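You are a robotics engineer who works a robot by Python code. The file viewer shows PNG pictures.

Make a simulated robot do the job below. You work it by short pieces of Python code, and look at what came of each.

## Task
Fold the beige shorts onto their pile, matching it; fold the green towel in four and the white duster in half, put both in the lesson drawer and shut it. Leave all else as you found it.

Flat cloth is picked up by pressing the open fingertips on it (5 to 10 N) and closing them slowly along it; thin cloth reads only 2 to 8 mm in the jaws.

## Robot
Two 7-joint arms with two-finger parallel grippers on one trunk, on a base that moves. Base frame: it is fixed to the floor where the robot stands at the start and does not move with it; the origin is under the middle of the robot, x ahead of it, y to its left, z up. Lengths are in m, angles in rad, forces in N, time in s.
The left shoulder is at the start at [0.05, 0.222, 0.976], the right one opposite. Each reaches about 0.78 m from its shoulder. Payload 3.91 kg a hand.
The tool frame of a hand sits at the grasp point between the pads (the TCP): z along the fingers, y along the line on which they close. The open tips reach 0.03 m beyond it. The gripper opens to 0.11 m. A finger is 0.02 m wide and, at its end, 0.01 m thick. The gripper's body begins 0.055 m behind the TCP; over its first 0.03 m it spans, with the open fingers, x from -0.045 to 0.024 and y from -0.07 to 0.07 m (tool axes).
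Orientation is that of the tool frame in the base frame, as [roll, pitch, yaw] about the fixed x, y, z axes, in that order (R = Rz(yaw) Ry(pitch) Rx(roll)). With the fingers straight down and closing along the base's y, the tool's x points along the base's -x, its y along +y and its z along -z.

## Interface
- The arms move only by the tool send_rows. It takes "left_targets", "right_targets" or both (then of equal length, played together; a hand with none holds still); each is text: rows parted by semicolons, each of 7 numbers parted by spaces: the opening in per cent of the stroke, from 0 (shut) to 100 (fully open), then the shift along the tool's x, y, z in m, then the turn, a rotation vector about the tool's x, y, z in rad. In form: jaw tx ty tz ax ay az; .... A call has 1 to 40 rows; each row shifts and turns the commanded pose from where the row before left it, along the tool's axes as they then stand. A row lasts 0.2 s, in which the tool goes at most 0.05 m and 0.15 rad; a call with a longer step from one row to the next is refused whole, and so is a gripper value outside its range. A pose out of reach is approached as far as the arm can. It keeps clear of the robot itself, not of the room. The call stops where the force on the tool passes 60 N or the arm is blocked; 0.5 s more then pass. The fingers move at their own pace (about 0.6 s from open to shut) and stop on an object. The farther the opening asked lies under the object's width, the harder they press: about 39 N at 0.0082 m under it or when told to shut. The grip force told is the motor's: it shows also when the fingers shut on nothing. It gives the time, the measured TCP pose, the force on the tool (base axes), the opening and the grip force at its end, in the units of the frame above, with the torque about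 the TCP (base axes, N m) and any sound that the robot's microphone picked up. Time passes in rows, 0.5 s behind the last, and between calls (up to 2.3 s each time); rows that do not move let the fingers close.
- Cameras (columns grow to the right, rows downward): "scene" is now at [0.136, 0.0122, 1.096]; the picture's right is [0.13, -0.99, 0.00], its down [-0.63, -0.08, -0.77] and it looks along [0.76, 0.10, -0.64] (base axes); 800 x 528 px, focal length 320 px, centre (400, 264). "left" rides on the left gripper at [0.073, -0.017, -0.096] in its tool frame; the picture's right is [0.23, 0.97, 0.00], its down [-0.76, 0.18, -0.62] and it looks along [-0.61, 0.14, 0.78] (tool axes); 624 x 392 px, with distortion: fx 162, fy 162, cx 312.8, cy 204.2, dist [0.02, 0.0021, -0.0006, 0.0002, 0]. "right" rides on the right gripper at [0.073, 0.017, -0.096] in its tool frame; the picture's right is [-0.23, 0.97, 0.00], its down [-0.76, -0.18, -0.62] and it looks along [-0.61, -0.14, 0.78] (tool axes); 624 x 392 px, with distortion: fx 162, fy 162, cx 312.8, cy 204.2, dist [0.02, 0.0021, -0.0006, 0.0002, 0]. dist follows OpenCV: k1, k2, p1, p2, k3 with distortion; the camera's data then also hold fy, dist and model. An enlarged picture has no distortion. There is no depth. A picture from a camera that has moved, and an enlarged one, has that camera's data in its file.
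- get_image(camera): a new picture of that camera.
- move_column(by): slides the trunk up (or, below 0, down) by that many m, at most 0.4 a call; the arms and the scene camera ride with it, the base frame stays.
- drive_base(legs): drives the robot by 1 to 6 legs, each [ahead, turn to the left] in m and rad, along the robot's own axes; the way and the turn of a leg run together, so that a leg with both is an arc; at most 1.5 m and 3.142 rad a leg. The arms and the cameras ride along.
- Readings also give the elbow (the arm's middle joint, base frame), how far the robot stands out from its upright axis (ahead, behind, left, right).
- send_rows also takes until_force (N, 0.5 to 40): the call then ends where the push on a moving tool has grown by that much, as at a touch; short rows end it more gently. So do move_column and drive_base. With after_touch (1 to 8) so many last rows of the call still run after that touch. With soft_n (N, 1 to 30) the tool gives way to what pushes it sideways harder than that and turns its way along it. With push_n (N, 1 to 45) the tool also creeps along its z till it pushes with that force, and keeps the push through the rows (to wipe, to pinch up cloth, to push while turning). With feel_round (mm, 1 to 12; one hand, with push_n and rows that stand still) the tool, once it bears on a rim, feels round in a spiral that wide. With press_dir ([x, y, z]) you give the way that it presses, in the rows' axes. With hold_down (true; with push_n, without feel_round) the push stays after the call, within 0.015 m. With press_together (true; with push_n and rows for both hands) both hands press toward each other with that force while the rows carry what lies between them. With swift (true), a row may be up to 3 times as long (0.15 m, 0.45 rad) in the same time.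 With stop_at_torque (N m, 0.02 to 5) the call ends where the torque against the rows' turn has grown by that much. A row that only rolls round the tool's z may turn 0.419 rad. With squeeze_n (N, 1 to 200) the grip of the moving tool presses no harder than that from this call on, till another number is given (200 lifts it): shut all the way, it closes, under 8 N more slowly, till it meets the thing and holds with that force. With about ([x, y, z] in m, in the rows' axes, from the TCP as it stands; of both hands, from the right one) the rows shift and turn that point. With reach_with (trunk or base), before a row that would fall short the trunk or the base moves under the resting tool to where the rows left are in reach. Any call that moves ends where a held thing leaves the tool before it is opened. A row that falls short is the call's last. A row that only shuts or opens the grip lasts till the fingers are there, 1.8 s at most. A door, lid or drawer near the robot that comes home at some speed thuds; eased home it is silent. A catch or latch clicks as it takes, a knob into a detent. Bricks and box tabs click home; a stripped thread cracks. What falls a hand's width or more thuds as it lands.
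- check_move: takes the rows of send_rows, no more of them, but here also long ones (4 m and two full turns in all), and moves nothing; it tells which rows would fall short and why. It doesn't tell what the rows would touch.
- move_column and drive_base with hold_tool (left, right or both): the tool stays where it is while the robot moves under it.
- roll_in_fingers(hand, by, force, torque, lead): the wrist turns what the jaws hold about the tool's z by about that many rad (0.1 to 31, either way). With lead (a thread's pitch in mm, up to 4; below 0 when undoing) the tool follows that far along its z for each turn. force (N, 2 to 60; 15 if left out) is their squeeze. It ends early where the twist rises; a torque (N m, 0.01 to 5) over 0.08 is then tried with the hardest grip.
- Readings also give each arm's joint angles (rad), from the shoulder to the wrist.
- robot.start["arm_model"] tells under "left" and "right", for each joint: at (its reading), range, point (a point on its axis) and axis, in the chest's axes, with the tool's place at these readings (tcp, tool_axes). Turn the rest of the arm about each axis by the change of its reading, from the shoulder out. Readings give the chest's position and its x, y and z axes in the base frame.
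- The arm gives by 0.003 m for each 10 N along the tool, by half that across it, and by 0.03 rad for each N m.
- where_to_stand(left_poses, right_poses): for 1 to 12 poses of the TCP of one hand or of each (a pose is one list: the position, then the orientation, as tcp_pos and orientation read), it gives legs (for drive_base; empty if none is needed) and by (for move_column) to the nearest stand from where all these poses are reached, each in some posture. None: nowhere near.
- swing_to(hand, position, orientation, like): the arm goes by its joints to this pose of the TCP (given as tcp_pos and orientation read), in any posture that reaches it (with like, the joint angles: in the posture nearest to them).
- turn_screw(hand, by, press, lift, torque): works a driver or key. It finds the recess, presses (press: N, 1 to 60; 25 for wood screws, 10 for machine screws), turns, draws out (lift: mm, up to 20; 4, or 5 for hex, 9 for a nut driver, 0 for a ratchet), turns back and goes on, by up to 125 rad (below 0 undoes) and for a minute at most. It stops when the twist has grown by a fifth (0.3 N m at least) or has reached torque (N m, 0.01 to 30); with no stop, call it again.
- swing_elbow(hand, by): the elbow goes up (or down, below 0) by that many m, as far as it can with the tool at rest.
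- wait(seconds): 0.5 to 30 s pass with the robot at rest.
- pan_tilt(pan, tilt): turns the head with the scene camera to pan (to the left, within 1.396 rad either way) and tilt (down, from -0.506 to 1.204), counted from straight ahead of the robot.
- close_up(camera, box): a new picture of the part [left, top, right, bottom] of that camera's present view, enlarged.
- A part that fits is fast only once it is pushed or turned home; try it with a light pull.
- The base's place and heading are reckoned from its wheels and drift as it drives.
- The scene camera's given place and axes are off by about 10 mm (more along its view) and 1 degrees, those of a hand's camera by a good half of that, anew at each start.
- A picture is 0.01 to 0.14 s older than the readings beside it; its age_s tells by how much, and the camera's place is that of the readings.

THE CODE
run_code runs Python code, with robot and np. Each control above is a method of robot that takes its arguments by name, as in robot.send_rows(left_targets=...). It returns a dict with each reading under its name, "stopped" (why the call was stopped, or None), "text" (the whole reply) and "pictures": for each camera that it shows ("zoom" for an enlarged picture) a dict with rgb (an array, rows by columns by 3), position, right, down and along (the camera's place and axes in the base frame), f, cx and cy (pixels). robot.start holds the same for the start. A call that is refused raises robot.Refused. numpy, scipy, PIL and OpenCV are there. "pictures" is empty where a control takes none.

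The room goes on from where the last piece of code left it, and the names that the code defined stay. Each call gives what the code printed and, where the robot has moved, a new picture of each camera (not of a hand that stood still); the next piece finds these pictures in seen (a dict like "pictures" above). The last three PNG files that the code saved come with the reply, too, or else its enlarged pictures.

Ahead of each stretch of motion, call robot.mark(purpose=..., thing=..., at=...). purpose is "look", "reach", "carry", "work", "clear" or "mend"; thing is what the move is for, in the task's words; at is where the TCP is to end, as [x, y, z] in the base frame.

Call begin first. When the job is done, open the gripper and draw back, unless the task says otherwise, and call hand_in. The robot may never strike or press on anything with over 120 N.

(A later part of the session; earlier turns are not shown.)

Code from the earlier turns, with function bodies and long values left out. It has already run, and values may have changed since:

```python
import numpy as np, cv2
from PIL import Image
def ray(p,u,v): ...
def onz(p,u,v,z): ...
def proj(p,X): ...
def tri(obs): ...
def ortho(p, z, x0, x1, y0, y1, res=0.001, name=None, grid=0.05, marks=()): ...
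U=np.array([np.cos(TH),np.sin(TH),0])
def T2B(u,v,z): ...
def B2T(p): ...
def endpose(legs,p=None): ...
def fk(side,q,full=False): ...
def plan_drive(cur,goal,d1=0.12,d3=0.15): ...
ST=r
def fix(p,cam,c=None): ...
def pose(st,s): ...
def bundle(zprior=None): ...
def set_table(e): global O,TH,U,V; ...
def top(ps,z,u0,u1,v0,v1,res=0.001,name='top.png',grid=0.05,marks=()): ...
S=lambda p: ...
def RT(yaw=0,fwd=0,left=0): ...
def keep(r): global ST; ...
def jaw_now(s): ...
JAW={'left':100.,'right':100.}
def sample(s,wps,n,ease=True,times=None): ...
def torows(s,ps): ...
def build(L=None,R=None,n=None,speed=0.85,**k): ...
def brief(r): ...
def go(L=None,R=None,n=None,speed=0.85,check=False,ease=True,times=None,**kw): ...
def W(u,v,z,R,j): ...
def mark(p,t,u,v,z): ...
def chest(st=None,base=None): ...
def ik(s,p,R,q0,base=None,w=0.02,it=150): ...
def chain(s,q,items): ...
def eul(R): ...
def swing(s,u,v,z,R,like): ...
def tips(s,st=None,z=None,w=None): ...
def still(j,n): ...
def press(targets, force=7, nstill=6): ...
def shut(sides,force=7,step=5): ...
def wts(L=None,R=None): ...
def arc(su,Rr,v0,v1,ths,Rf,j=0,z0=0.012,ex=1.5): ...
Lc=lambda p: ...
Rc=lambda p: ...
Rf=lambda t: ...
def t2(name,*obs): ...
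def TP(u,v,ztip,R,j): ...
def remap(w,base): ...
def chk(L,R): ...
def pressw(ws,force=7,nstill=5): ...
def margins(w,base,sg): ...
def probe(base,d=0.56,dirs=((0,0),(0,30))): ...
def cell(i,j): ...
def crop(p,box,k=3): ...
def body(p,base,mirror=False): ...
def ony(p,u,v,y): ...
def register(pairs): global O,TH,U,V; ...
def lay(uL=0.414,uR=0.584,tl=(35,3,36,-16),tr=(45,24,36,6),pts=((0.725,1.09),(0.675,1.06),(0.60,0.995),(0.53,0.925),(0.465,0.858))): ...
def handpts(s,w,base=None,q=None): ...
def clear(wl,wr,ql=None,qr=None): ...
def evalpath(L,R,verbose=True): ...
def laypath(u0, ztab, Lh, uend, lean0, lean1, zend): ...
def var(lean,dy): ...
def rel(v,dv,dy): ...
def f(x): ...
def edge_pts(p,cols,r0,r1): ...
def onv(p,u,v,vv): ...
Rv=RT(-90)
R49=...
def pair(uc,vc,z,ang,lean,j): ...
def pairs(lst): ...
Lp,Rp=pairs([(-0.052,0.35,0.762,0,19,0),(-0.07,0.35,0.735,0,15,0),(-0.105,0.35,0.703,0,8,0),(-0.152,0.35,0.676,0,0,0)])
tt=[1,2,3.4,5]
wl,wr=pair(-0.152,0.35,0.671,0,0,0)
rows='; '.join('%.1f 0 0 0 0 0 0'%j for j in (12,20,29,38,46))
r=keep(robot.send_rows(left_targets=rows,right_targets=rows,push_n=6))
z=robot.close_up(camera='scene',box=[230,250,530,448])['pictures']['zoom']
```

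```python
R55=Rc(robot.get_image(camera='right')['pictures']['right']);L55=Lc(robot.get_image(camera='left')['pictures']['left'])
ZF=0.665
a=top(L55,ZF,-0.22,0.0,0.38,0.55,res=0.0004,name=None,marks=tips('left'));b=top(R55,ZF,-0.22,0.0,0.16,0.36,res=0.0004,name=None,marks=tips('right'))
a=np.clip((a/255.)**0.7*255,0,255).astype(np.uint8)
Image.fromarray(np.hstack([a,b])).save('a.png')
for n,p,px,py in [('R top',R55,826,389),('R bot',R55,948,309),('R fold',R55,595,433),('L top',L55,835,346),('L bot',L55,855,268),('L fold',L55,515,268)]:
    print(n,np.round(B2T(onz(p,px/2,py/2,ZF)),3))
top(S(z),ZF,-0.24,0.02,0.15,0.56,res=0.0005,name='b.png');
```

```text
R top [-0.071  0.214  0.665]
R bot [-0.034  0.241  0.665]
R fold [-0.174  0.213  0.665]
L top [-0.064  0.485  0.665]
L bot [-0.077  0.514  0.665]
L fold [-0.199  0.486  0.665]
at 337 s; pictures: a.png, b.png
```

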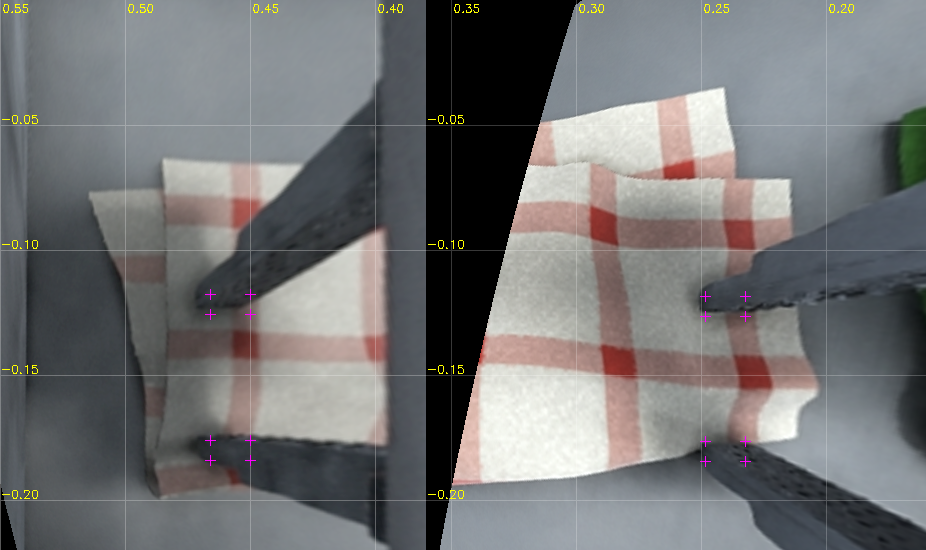

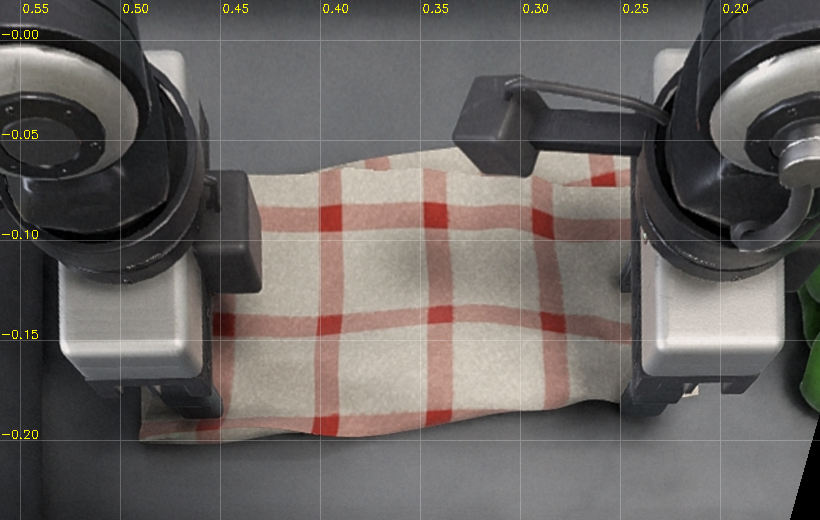

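```python
ZF=0.662
print('front wall foot',[np.round(B2T(onz(R55,px/2,py/2,ZF)),3) for px,py in [(100,135),(300,335),(450,490)]])
print('front wall foot L',[np.round(B2T(onz(L55,px/2,py/2,ZF)),3) for px,py in [(330,160),(390,400)]])
print('left wall foot',[np.round(B2T(onz(L55,px/2,py/2,ZF)),3) for px,py in [(450,40),(700,125)]])
print('slab lower edge',[np.round(B2T(onz(R49,px/2,py/2,0.77)),3) for px,py in [(808,20),(780,400)]],'top edge',[np.round(B2T(onz(R49,px/2,py/2,0.802)),3) for px,py in [(878,10),(800,500)]])
Lp=[TP(-0.12,0.50,0.68,Rv,30),TP(-0.12,0.50,0.80,Rv,0),TP(-0.08,0.48,0.92,Rv,0),TP(-0.215,0.48,0.765,Rv,0),TP(-0.14,0.48,0.735,Rv,0),TP(-0.095,0.48,0.67,Rv,0)]
Rp=[TP(-0.19,0.24,0.672,RT(-90,-18),30),TP(-0.10,0.25,0.80,Rv,0),TP(-0.08,0.23,0.92,Rv,0),TP(-0.215,0.23,0.765,Rv,0),TP(-0.14,0.23,0.735,Rv,0),TP(-0.095,0.23,0.67,Rv,0)]
r=go(Lp,Rp,check=True,times=[1,2,3,4,5,6],n=36)
```

```text
front wall foot [array([-0.271,  0.343,  0.662]), array([-0.27 ,  0.286,  0.662]), array([-0.268,  0.188,  0.662])]
front wall foot L [array([-0.256,  0.503,  0.662]), array([-0.259,  0.405,  0.662])]
left wall foot [array([-0.217,  0.539,  0.662]), array([-0.146,  0.539,  0.662])]
slab lower edge [array([-0.005,  0.141,  0.77 ]), array([-0.003, -0.001,  0.77 ])] top edge [array([-0.011,  0.135,  0.802]), array([-0.009, -0.05 ,  0.802])]
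40 rows: every row is in reach
at 337 s; pictures: scene
```

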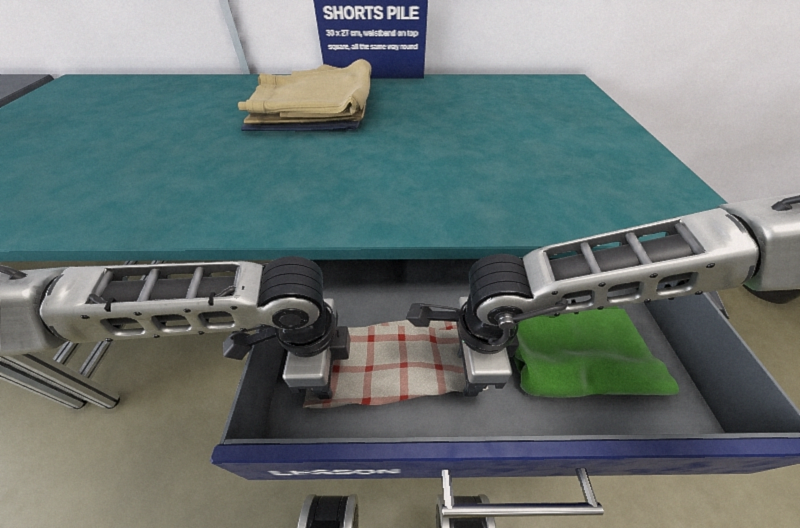

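```python
mark('mend','white duster',-0.185,0.243,0.70)
pL,RL=pose(ST,'left');pR,RR=pose(ST,'right')
lt=B2T(pL+0.03*RL[:,2]);rt=B2T(pR+0.03*RR[:,2])
sg=np.sign(RR[:,1]@U)
Lp=[];Rp=[]
for t in (0.33,0.67,1.0):
    a=np.radians(-10*t);c,s=np.cos(a),np.sin(a)
    l=np.array([lt[0]-0.005*t,lt[1]])
    rel=np.array([rt[0]+0.035-lt[0],rt[1]-lt[1]]);pv=l+np.array([c*rel[0]-s*rel[1],s*rel[0]+c*rel[1]])
    Rr=RT(-90-10*t,-18*t)
    P=T2B(pv[0],pv[1],rt[2])-0.035*sg*Rr[:,1]-0.03*Rr[:,2]
    Rp.append((P,Rr,46));Lp.append(TP(l[0],l[1],lt[2],RT(-90-10*t),46))
    cs=[B2T(P+Rr@[x,y,-0.055]) for x in (-0.045,0.024) for y in (-0.07,0.07)]
    print(np.round(B2T(P),3),np.round(min(cs,key=lambda q:q[0]),3))
r=go(Lp,Rp,check=True,n=7,times=[1,2,3])
if 'every row' in r['text']:
    r=go(Lp,Rp,n=7,times=[1,2,3],push_n=5)
    R56=Rc(robot.get_image(camera='right')['pictures']['right']);L56=Lc(robot.get_image(camera='left')['pictures']['left'])
    ZF=0.665
    a=top(L56,ZF,-0.24,-0.02,0.38,0.55,res=0.0004,name=None,marks=tips('left'));b=top(R56,ZF,-0.24,-0.02,0.16,0.36,res=0.0004,name=None)
    a=np.clip((a/255.)**0.7*255,0,255).astype(np.uint8)
    Image.fromarray(np.hstack([a,b])).save('a.png')
```

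```text
[-0.162  0.241  0.696] [-0.229  0.2    0.758]
[-0.173  0.242  0.699] [-0.235  0.206  0.768]
[-0.183  0.244  0.701] [-0.239  0.212  0.777]
7 rows: every row is in reach
t 338.6 stopped None
left [-0.156   0.4574  0.6922] z-axis [ 0.002  0.002 -1.   ] F [0.0, 0.9, 5.2] w 0.0506 gf 0.2 q [1.077, 0.644, -1.632, 2.019, 1.054, -1.431, -0.297]
right [-0.1813  0.2444  0.7017] z-axis [-0.307  0.003 -0.952] F [1.6, -0.2, 5.3] w 0.0502 gf 0.1 q [1.372, 0.562, -1.923, 1.881, -1.567, 1.269, -0.115]
base [-0.4859  0.3583] -0.023 chest z 1.0518 out [0.42, 0.29, 0.44, 0.43]
  > left joints allow a turn about the tool's z of: [2.967, -3.84]
  > right joints allow a turn about the tool's z of: [3.142, -2.793]
  > stops so far: 1
at 339 s; pictures: scene, right, left, a.png
```

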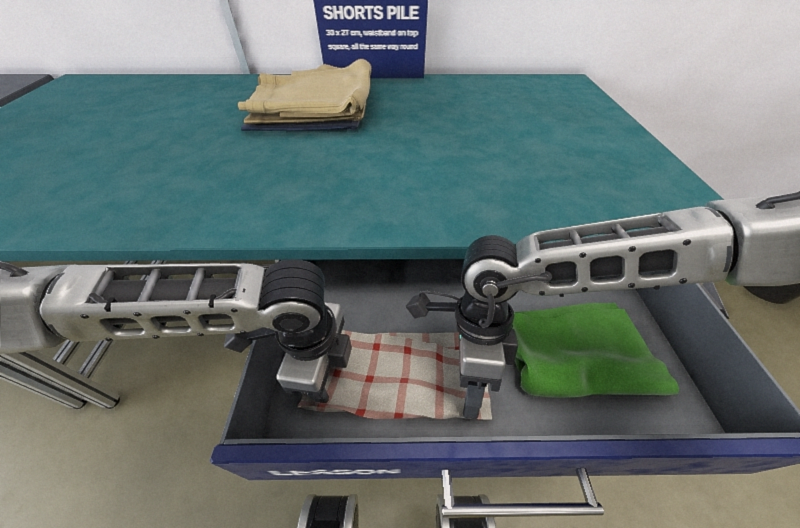

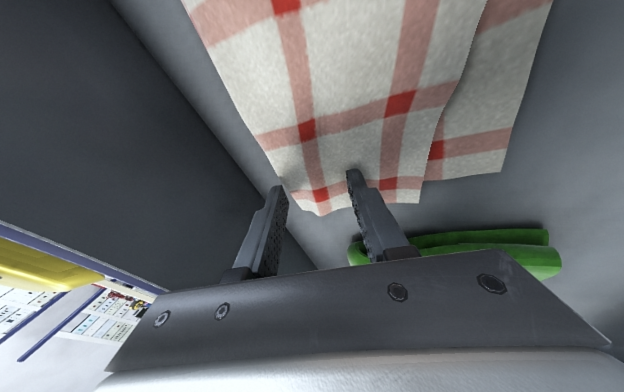

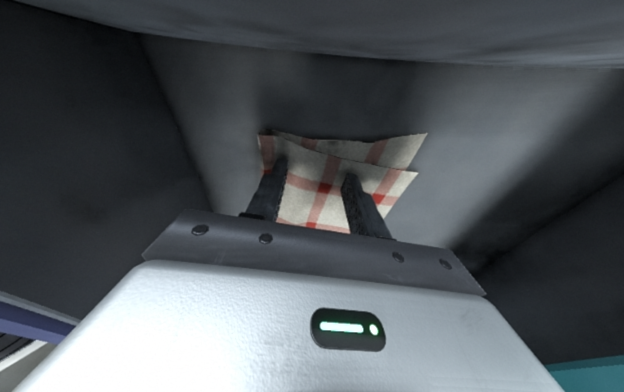

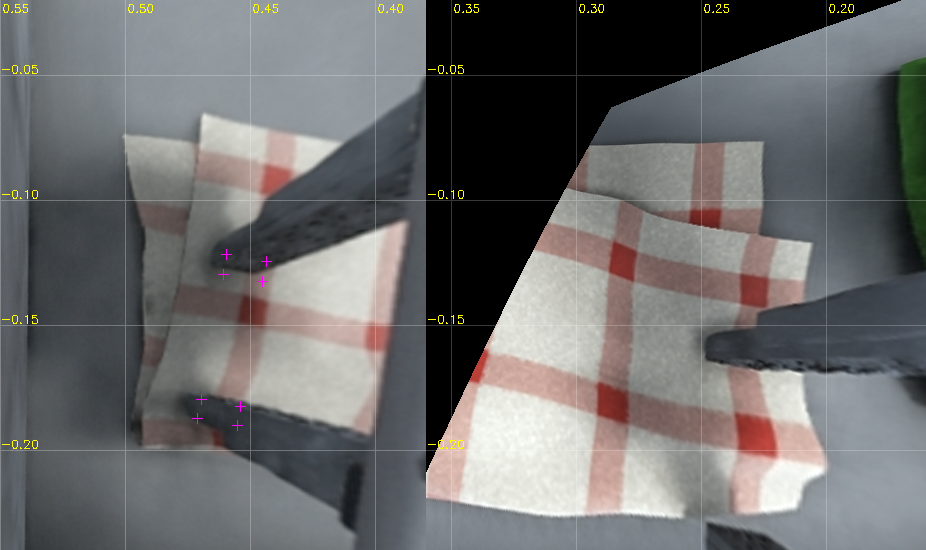

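```python
mark('mend','white duster',-0.095,0.238,0.705)
Lp=[TP(-0.154,0.458,0.68,RT(-99),46),TP(-0.125,0.474,0.693,RT(-94),32),TP(-0.095,0.488,0.678,Rv,24)]
Rp=[TP(-0.186,0.244,0.69,RT(-99,-15),46),TP(-0.135,0.241,0.698,RT(-94,-6),32),TP(-0.0955,0.238,0.678,Rv,24)]
tt=[1,2.3,3.6]
r=go(Lp,Rp,check=True,n=8,times=tt)
def look2(u0=-0.2,u1=-0.03,zf=0.665,mk=True):
    global RX,LX
    RX=Rc(robot.get_image(camera='right')['pictures']['right']);LX=Lc(robot.get_image(camera='left')['pictures']['left'])
    a=top(LX,zf,u0,u1,0.40,0.55,res=0.0003,name=None,marks=tips('left') if mk else ());b=top(RX,zf,u0,u1,0.17,0.34,res=0.0003,name=None,marks=tips('right') if mk else ())
    im=np.hstack([a,b]);im=np.clip((im/255.)**0.75*255,0,255).astype(np.uint8)
    Image.fromarray(im).save('a.png')
if 'every row' in r['text']:
    r=go(Lp,Rp,n=8,times=tt);look2()
```

```text
8 rows: every row is in reach
t 340.8 stopped None
left [-0.0955  0.4891  0.7052] z-axis [-0.002  0.    -1.   ] F [0.0, -0.6, -0.2] w 0.0269 gf 0.0 q [1.117, 0.695, -1.545, 1.862, 1.159, -1.422, -0.354]
right [-0.0966  0.238   0.7056] z-axis [-0.007 -0.002 -1.   ] F [0.5, -0.6, 1.1] w 0.0253 gf 0.1 q [1.424, 0.555, -1.92, 1.806, -1.799, 1.196, -0.281]
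base [-0.4858  0.3583] -0.023 chest z 1.0517 out [0.45, 0.29, 0.46, 0.43]
  > left joints allow a turn about the tool's z of: [2.618, -3.84]
  > right joints allow a turn about the tool's z of: [3.316, -2.618]
  > stops so far: 1
at 341 s; pictures: scene, right, left, a.png
```

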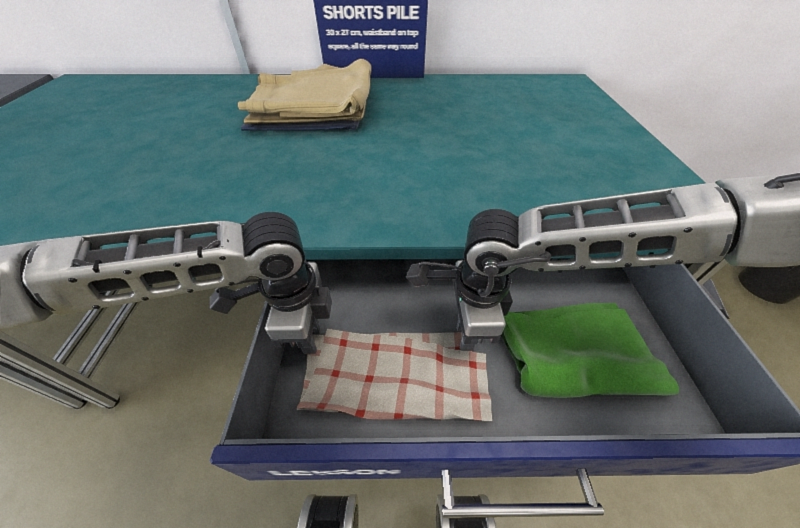

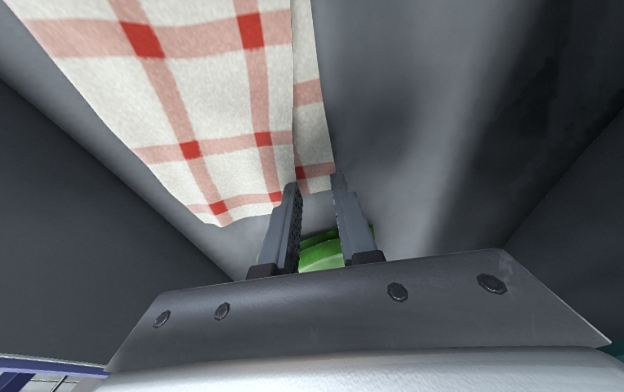

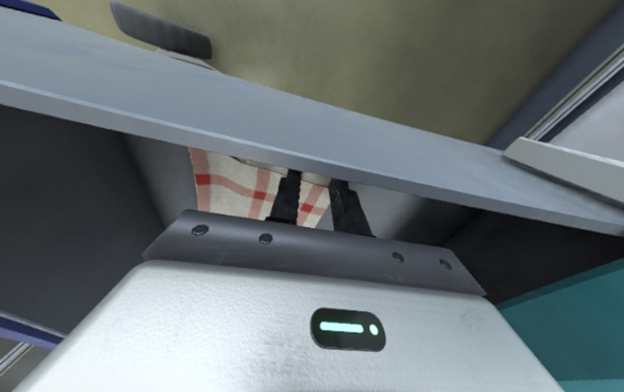

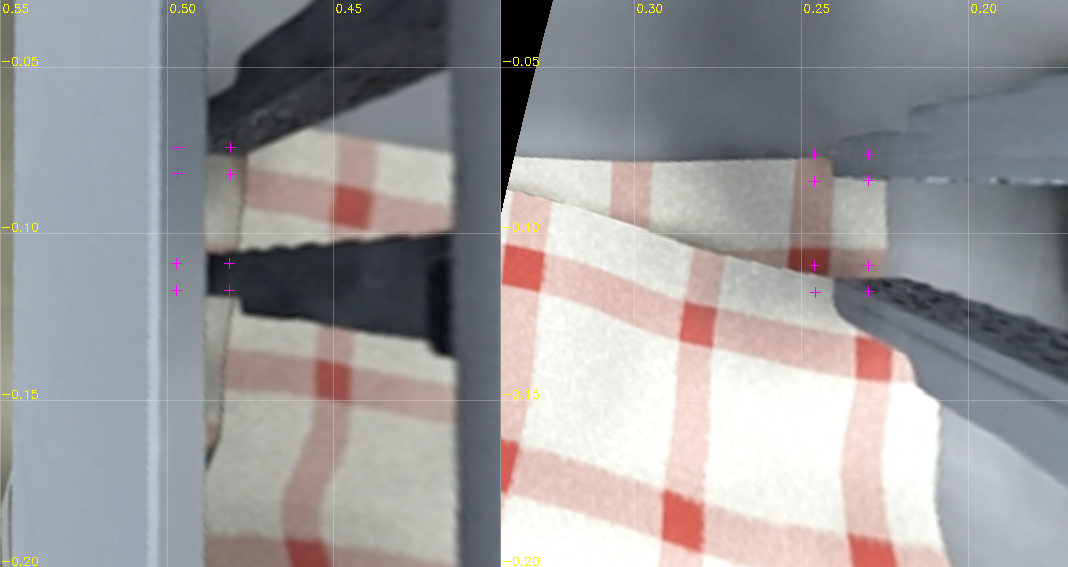

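```python
r=pressw({'left':TP(-0.096,0.491,0.667,Rv,24),'right':TP(-0.0955,0.238,0.667,Rv,24)},7,6)
if r['stopped'] is None and min(r['left_wrist_force'][2],r['right_wrist_force'][2])>4 and max(r['left_tcp_pos'][2],r['right_tcp_pos'][2])<0.696:
    r=shut(['left','right'],7,step=7)
look2()
z=robot.close_up(camera='scene',box=[250,270,530,455])['pictures']['zoom'];Image.fromarray(z['rgb']).save('b.png')
```

```text
t 342.5 stopped None
left [-0.0957  0.4901  0.6916] z-axis [ 0.002 -0.002 -1.   ] F [1.2, 0.0, 7.8] w 0.0262 gf 0.0 q [1.089, 0.689, -1.553, 1.838, 1.133, -1.393, -0.358]
right [-0.096   0.2381  0.6924] z-axis [ 0.    -0.002 -1.   ] F [-0.3, -1.5, 8.0] w 0.0253 gf 0.1 q [1.396, 0.543, -1.93, 1.78, -1.827, 1.173, -0.281]
base [-0.4859  0.3583] -0.023 chest z 1.0518 out [0.45, 0.29, 0.46, 0.43]
  > left joints allow a turn about the tool's z of: [2.793, -4.014]
  > right joints allow a turn about the tool's z of: [4.014, -2.793]
  > stops so far: 1
t 344.3 stopped None
left [-0.0954  0.4899  0.6916] z-axis [-0.006 -0.002 -1.   ] F [1.0, -0.5, 7.6] w 0.0 gf 30.1 q [1.089, 0.688, -1.552, 1.833, 1.14, -1.395, -0.361]
right [-0.0958  0.2381  0.6925] z-axis [-0.004  0.002 -1.   ] F [-0.3, -0.1, 6.8] w 0.0 gf 30.7 q [1.396, 0.545, -1.929, 1.777, -1.822, 1.171, -0.29]
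base [-0.4859  0.3583] -0.023 chest z 1.0518 out [0.45, 0.29, 0.46, 0.43]
  > left joints allow a turn about the tool's z of: [2.793, -4.014]
  > right joints allow a turn about the tool's z of: [4.014, -2.793]
  > stops so far: 1
at 344 s; pictures: scene, right, left, a.png, b.png
```

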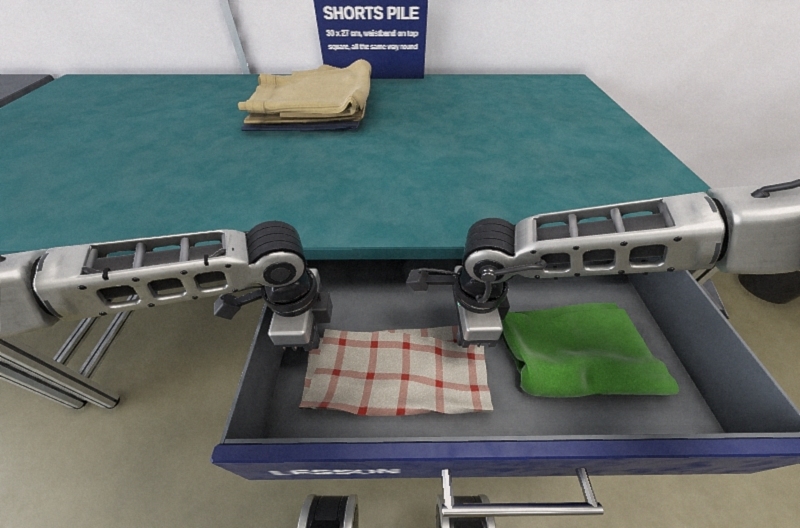

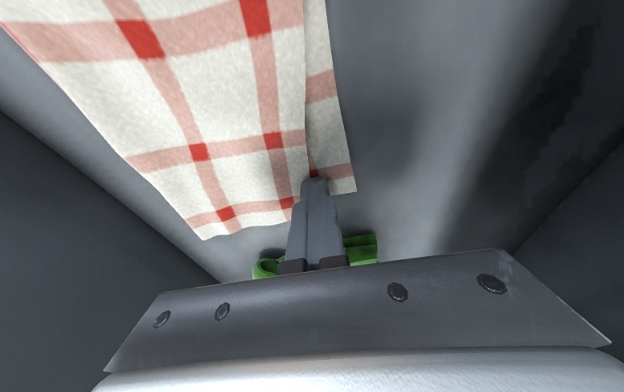

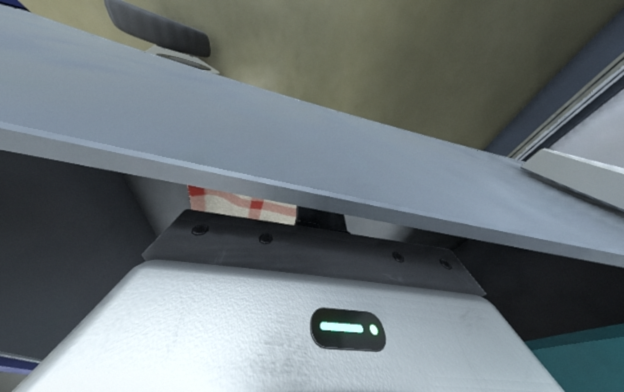

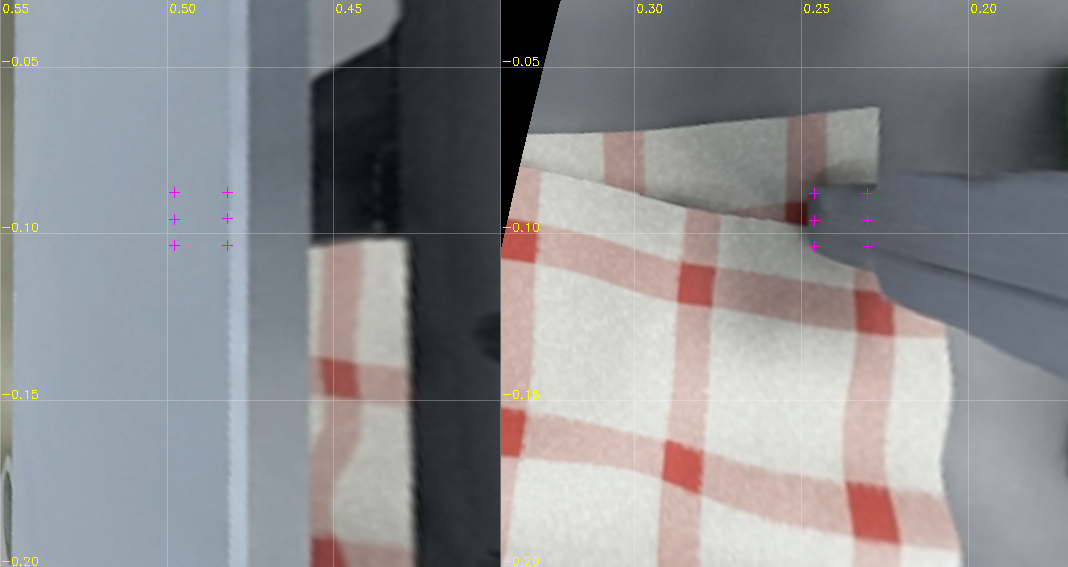

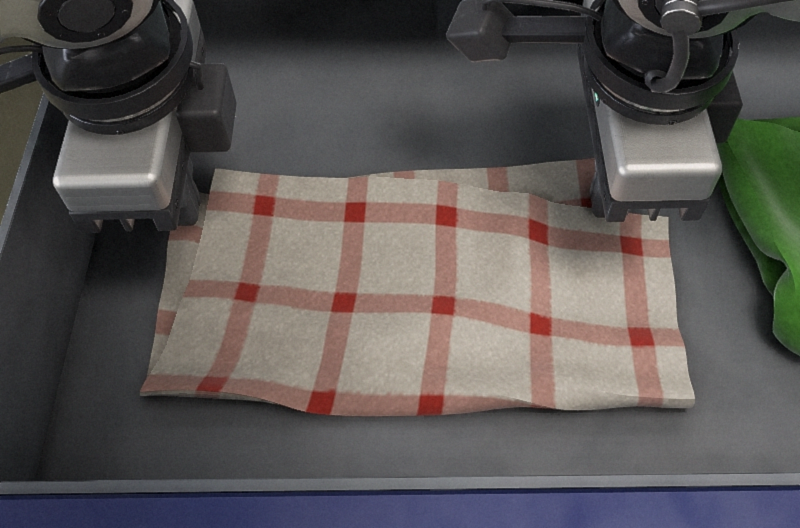

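```python
Z1=S(robot.close_up(camera='scene',box=[280,310,410,396])['pictures']['zoom'])
Z2=S(robot.close_up(camera='scene',box=[270,300,510,458])['pictures']['zoom'])
im=top([Z2,Z1],0.665,-0.23,-0.03,0.19,0.54,res=0.0003,name=None,grid=0.02)
Image.fromarray(np.clip((im/255.)**0.7*255,0,255).astype(np.uint8)).save('a.png')
```

```text
at 344 s; pictures: a.png
```

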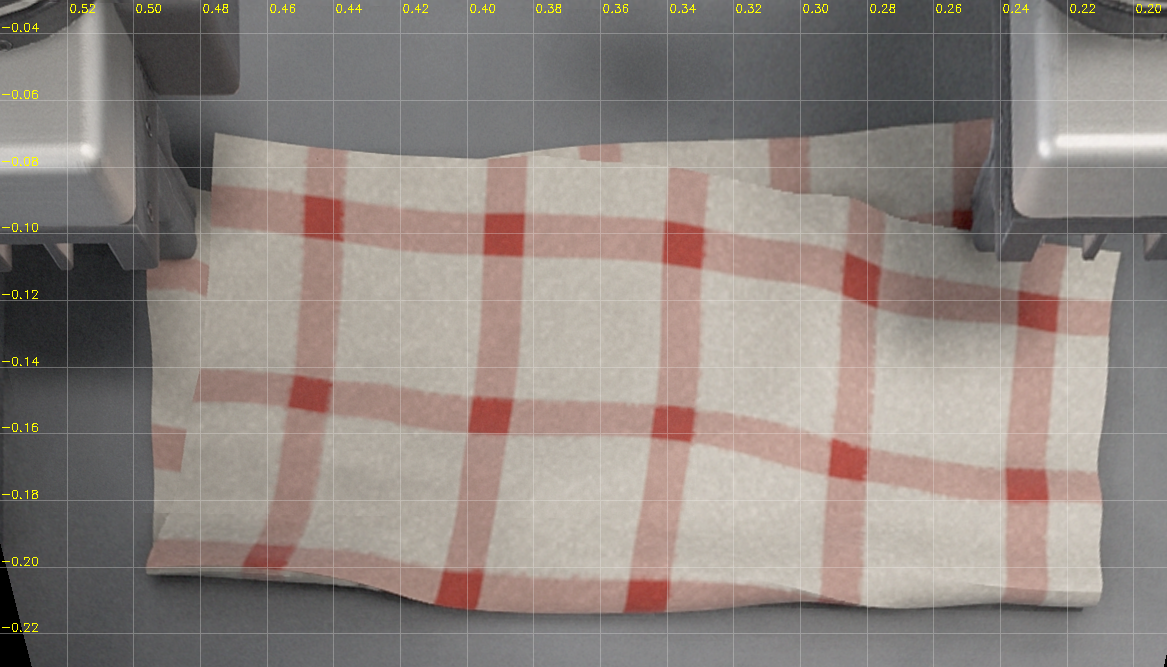

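```python
mark('mend','white duster',-0.104,0.24,0.692)
Lp=[TP(-0.097,0.490,0.674,Rv,4),TP(-0.110,0.490,0.680,Rv,36),TP(-0.121,0.490,0.676,Rv,43)]
Rp=[TP(-0.095,0.238,0.674,Rv,4),TP(-0.092,0.239,0.678,Rv,19),TP(-0.0905,0.240,0.674,Rv,19)]
r=go(Lp,Rp,n=5,times=[1,2.5,4])
r=pressw({'left':TP(-0.121,0.490,0.666,Rv,43),'right':TP(-0.0905,0.240,0.666,Rv,19)},7,5)
if r['stopped'] is None:
    w0=r['right_grip_width'];uf=B2T(r['right_tcp_pos'])[0]+w0/2;zt=r['right_tcp_pos'][2]-0.03
    r=go(None,[TP(uf-0.0245,0.240,zt,Rv,44.5)],n=6,ease=False,push_n=7)
look2()
z=robot.close_up(camera='scene',box=[250,270,530,455])['pictures']['zoom'];Image.fromarray(z['rgb']).save('b.png')
```

```text
t 345.7 stopped None
left [-0.1218  0.4906  0.7024] z-axis [ 0.006  0.002 -1.   ] F [-0.9, -1.5, -0.3] w 0.0472 gf 0.1 q [1.084, 0.73, -1.555, 1.963, 1.108, -1.429, -0.284]
right [-0.0907  0.2396  0.701 ] z-axis [ 0.004 -0.007 -1.   ] F [0.6, -1.2, -0.4] w 0.021 gf 0.0 q [1.412, 0.539, -1.916, 1.778, -1.813, 1.194, -0.279]
base [-0.4858  0.3583] -0.023 chest z 1.0517 out [0.46, 0.29, 0.46, 0.43]
  > left joints allow a turn about the tool's z of: [2.793, -3.84]
  > right joints allow a turn about the tool's z of: [3.316, -2.618]
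  > stops so far: 1
t 347.3 stopped None
left [-0.121   0.4898  0.692 ] z-axis [-0.007  0.002 -1.   ] F [0.1, 1.5, 7.6] w 0.0472 gf 0.0 q [1.066, 0.717, -1.56, 1.929, 1.105, -1.414, -0.302]
right [-0.0901  0.2401  0.6926] z-axis [ 0.002 -0.    -1.   ] F [0.3, -1.5, 4.9] w 0.021 gf 0.2 q [1.393, 0.534, -1.92, 1.756, -1.82, 1.175, -0.291]
base [-0.4859  0.3583] -0.023 chest z 1.0516 out [0.46, 0.29, 0.46, 0.42]
  > left joints allow a turn about the tool's z of: [2.793, -3.84]
  > right joints allow a turn about the tool's z of: [4.014, -2.618]
  > stops so far: 1
t 348.8 stopped None
left [-0.1211  0.4896  0.6921] z-axis [-0.008  0.002 -1.   ] F [0.3, 1.2, 6.1] w 0.0472 gf 0.0 q [1.066, 0.717, -1.56, 1.93, 1.105, -1.414, -0.302]
right [-0.1031  0.2407  0.6924] z-axis [-0.004  0.005 -1.   ] F [2.1, -0.8, 6.0] w 0.0488 gf 0.1 q [1.389, 0.55, -1.925, 1.805, -1.84, 1.175, -0.264]
base [-0.4858  0.3583] -0.023 chest z 1.0517 out [0.44, 0.29, 0.46, 0.43]
  > right joints allow a turn about the tool's z of: [3.316, -2.793]
  > stops so far: 1
at 349 s; pictures: scene, right, left, a.png, b.png
```

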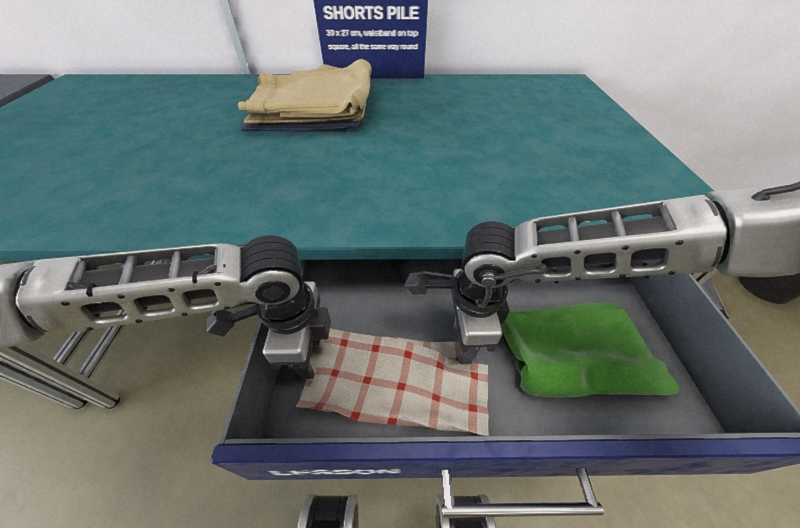

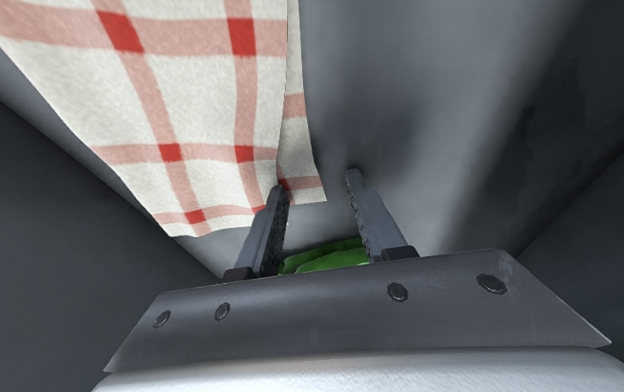

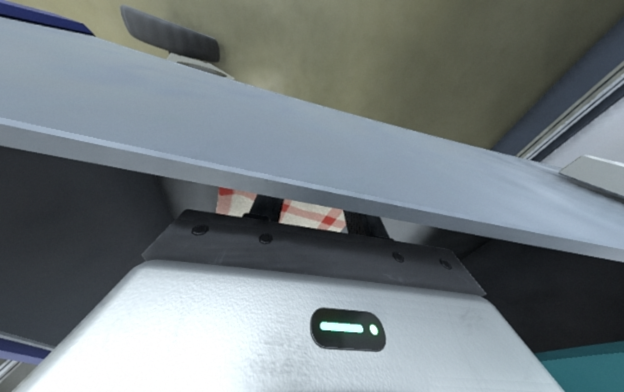

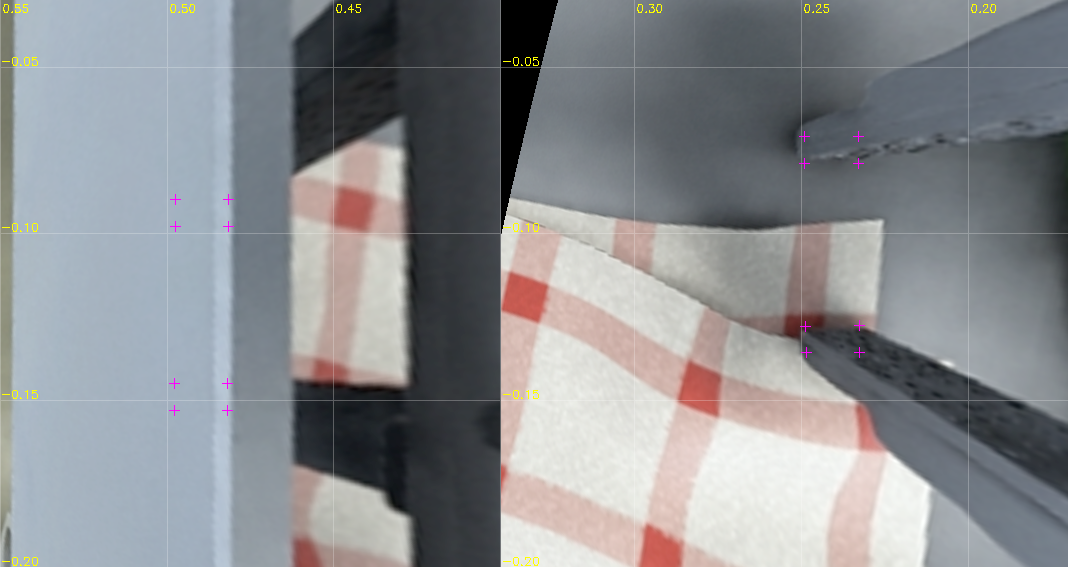

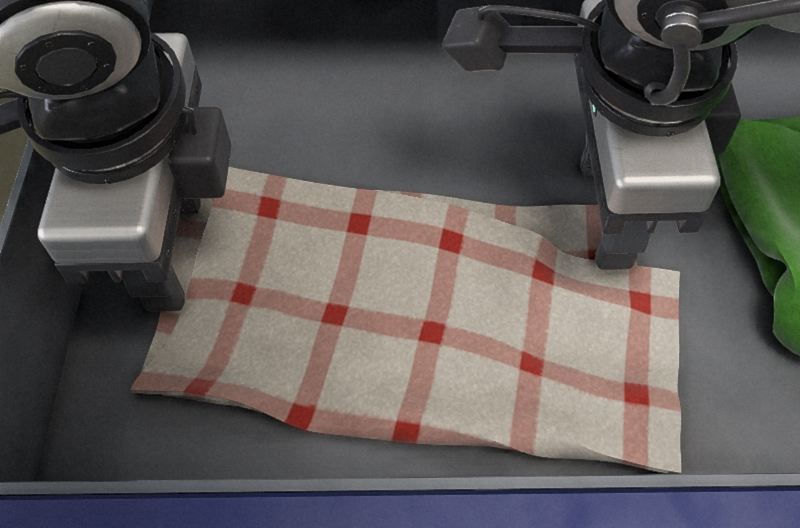

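```python
Z2=S(robot.close_up(camera='scene',box=[280,300,510,452])['pictures']['zoom'])
im=top([Z2],0.665,-0.26,-0.05,0.18,0.53,res=0.0003,name=None,grid=0.02)
Image.fromarray(np.clip((im/255.)**0.7*255,0,255).astype(np.uint8)).save('a.png')
top(RX,0.665,-0.26,-0.05,0.17,0.36,res=0.0003,name='b.png',grid=0.02);
```

```text
at 349 s; pictures: a.png, b.png
```

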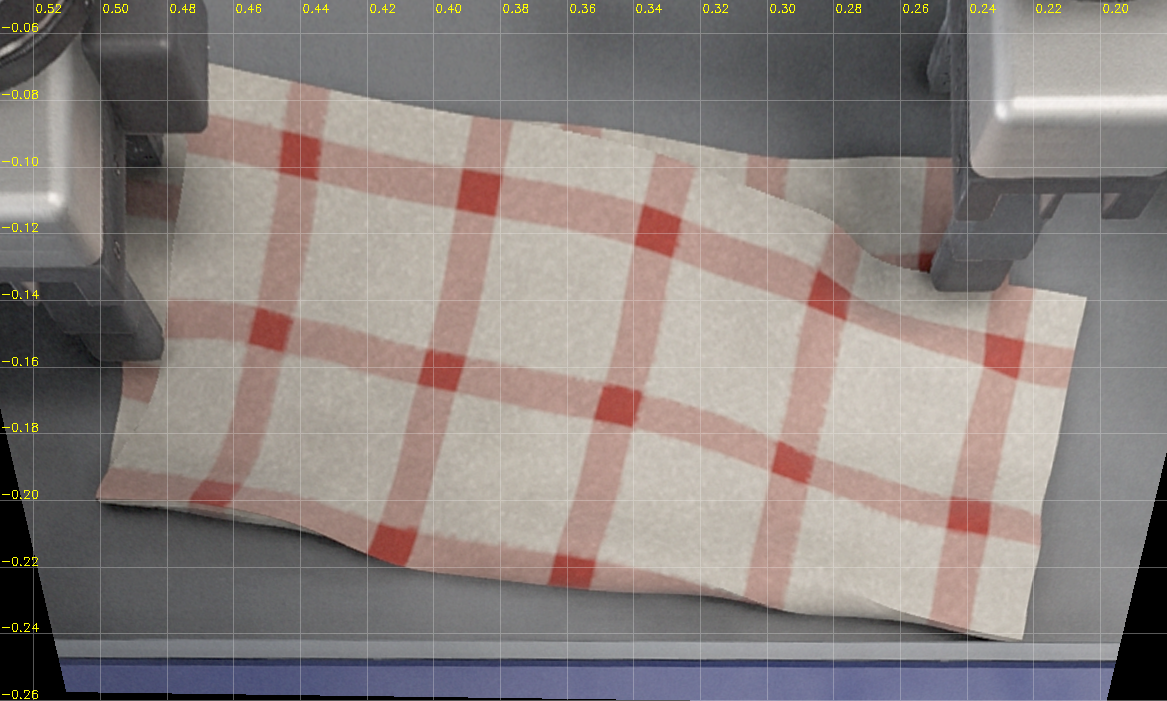

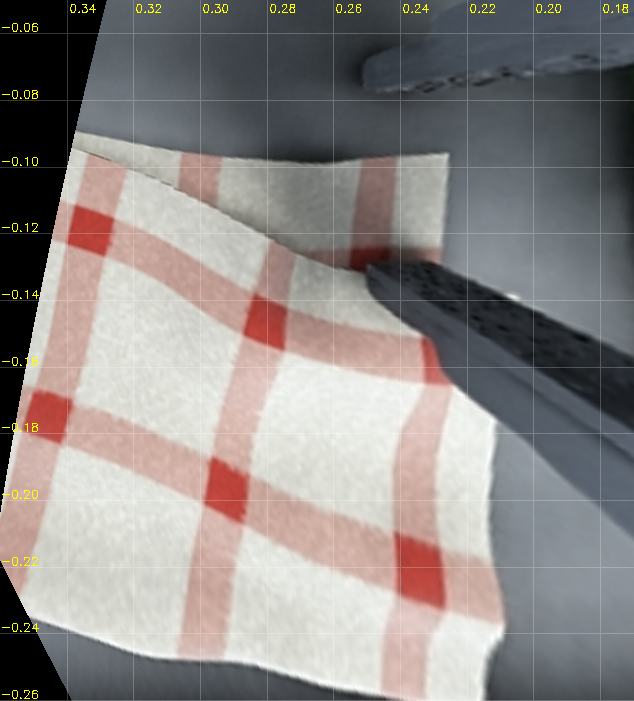

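```python
mark('mend','white duster',-0.174,0.217,0.692)
Rp=[TP(-0.105,0.240,0.678,Rv,44),TP(-0.14,0.228,0.692,Rv,42),TP(-0.174,0.217,0.682,Rv,41)]
r=go(None,Rp,n=6,times=[1,2.2,3.5])
RX=Rc(robot.get_image(camera='right')['pictures']['right'])
top(RX,0.665,-0.26,-0.05,0.17,0.36,res=0.0003,name='a.png',grid=0.02,marks=tips('right'));
Z2=S(robot.close_up(camera='scene',box=[280,300,510,452])['pictures']['zoom'])
im=top([Z2],0.665,-0.26,-0.05,0.18,0.53,res=0.0003,name=None,grid=0.02,marks=tips('right'))
Image.fromarray(np.clip((im/255.)**0.7*255,0,255).astype(np.uint8)).save('b.png')
```

```text
t 350.5 stopped None
left [-0.121   0.4896  0.6921] z-axis [-0.008  0.002 -1.   ] F [0.4, 1.2, 6.4] w 0.0472 gf 0.2 q [1.066, 0.717, -1.56, 1.93, 1.105, -1.414, -0.302]
right [-0.1758  0.2167  0.7089] z-axis [ 0.006  0.004 -1.   ] F [1.0, -0.1, 0.3] w 0.046 gf 0.1 q [1.398, 0.709, -1.965, 2.136, -1.977, 1.223, -0.065]
base [-0.4858  0.3583] -0.023 chest z 1.0517 out [0.42, 0.29, 0.46, 0.47]
  > right joints allow a turn about the tool's z of: [3.665, -3.142]
  > stops so far: 1
at 350 s; pictures: scene, right, a.png, b.png
```

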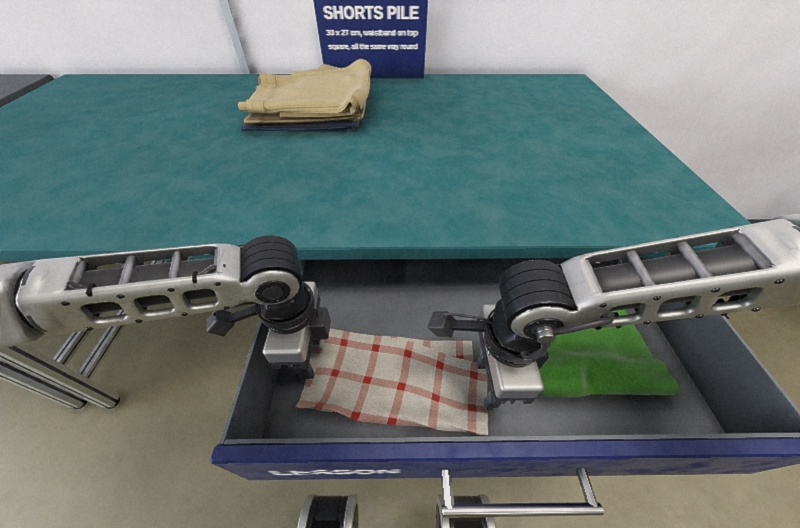

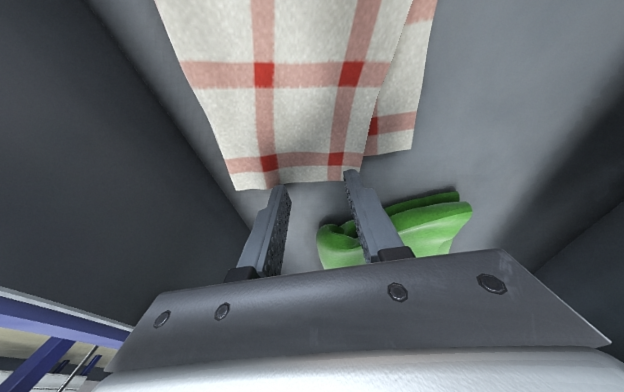

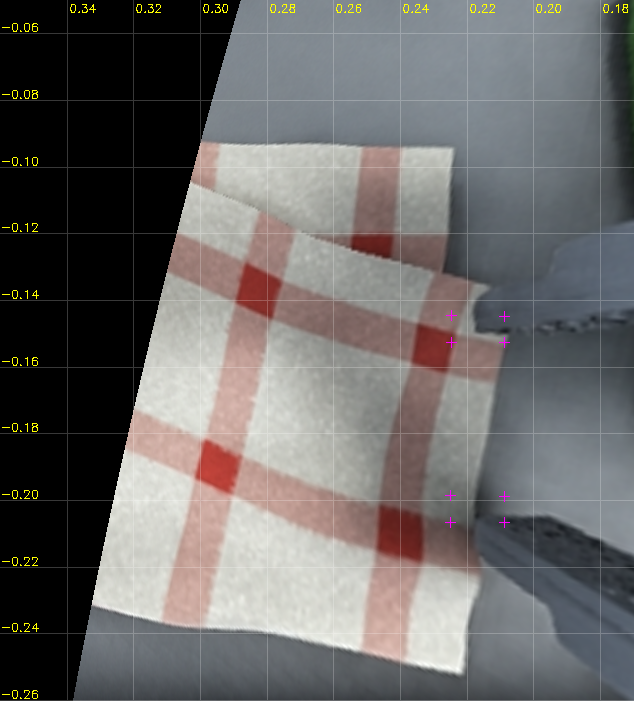

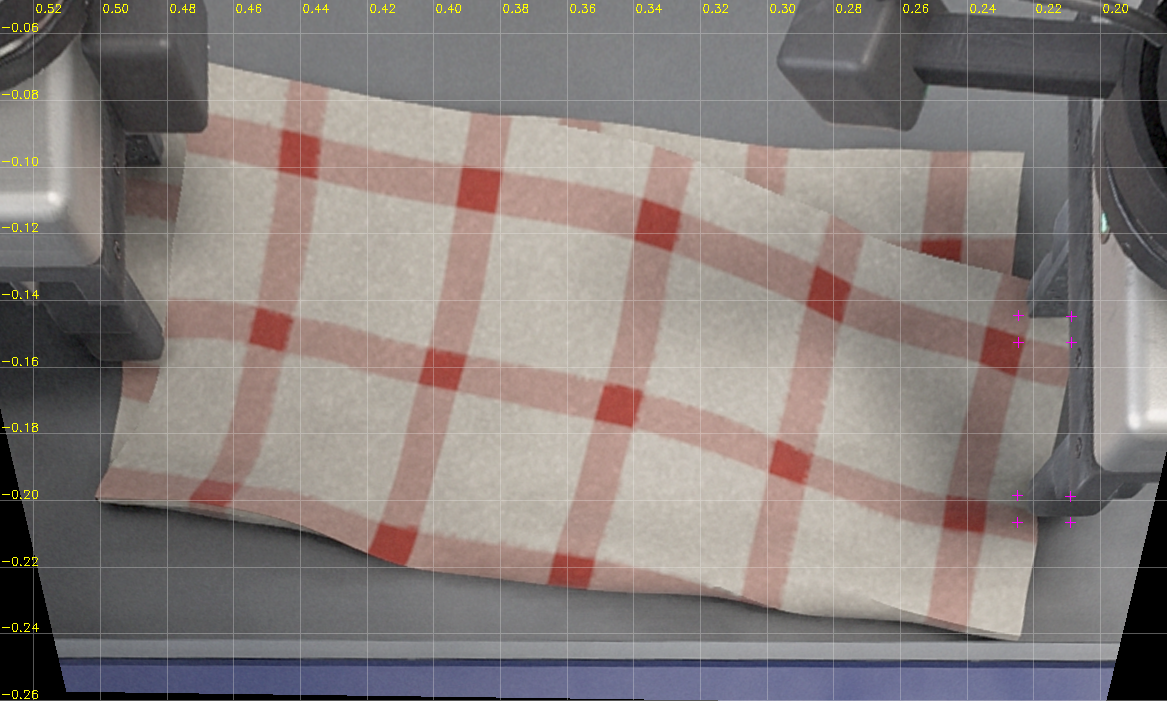

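```python
R93=RT(-92)
r=pressw({'right':TP(-0.1685,0.2145,0.666,R93,41)},7,6)
if r['stopped'] is None and r['right_wrist_force'][2]>4 and r['right_tcp_pos'][2]<0.696:
    r=shut(['right'],7,step=7)
RX=Rc(robot.get_image(camera='right')['pictures']['right'])
Image.fromarray(RX['rgb']).resize((1248,784),Image.LANCZOS).save('a.png')
Z2=S(robot.close_up(camera='scene',box=[280,300,510,452])['pictures']['zoom'])
im=top([Z2],0.665,-0.26,-0.05,0.18,0.53,res=0.0003,name=None,grid=0.02,marks=tips('right'))
Image.fromarray(np.clip((im/255.)**0.7*255,0,255).astype(np.uint8)).save('b.png')
```

```text
t 352.4 stopped None
left [-0.121   0.4896  0.6921] z-axis [-0.008  0.002 -1.   ] F [0.5, 1.3, 6.7] w 0.0472 gf 0.1 q [1.066, 0.717, -1.56, 1.93, 1.105, -1.412, -0.302]
right [-0.1674  0.2146  0.6921] z-axis [-0.004  0.002 -1.   ] F [-0.9, 0.1, 7.0] w 0.043 gf 0.5 q [1.363, 0.696, -1.97, 2.07, -1.986, 1.196, -0.08]
base [-0.4859  0.3584] -0.023 chest z 1.0517 out [0.42, 0.29, 0.46, 0.47]
  > right joints allow a turn about the tool's z of: [3.84, -3.142]
  > stops so far: 1
t 355.0 stopped None
left [-0.121   0.4896  0.6921] z-axis [-0.008  0.002 -1.   ] F [0.8, 1.2, 6.4] w 0.0472 gf 0.3 q [1.066, 0.717, -1.56, 1.93, 1.105, -1.412, -0.302]
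right [-0.1676  0.2148  0.692 ] z-axis [-0.004  0.    -1.   ] F [0.8, -1.1, 7.1] w 0.0025 gf 38.6 q [1.361, 0.695, -1.969, 2.07, -1.988, 1.199, -0.073]
base [-0.4858  0.3583] -0.023 chest z 1.0517 out [0.42, 0.29, 0.46, 0.47]
  > right joints allow a turn about the tool's z of: [3.84, -3.142]
  > stops so far: 1
at 355 s; pictures: scene, right, a.png, b.png
```

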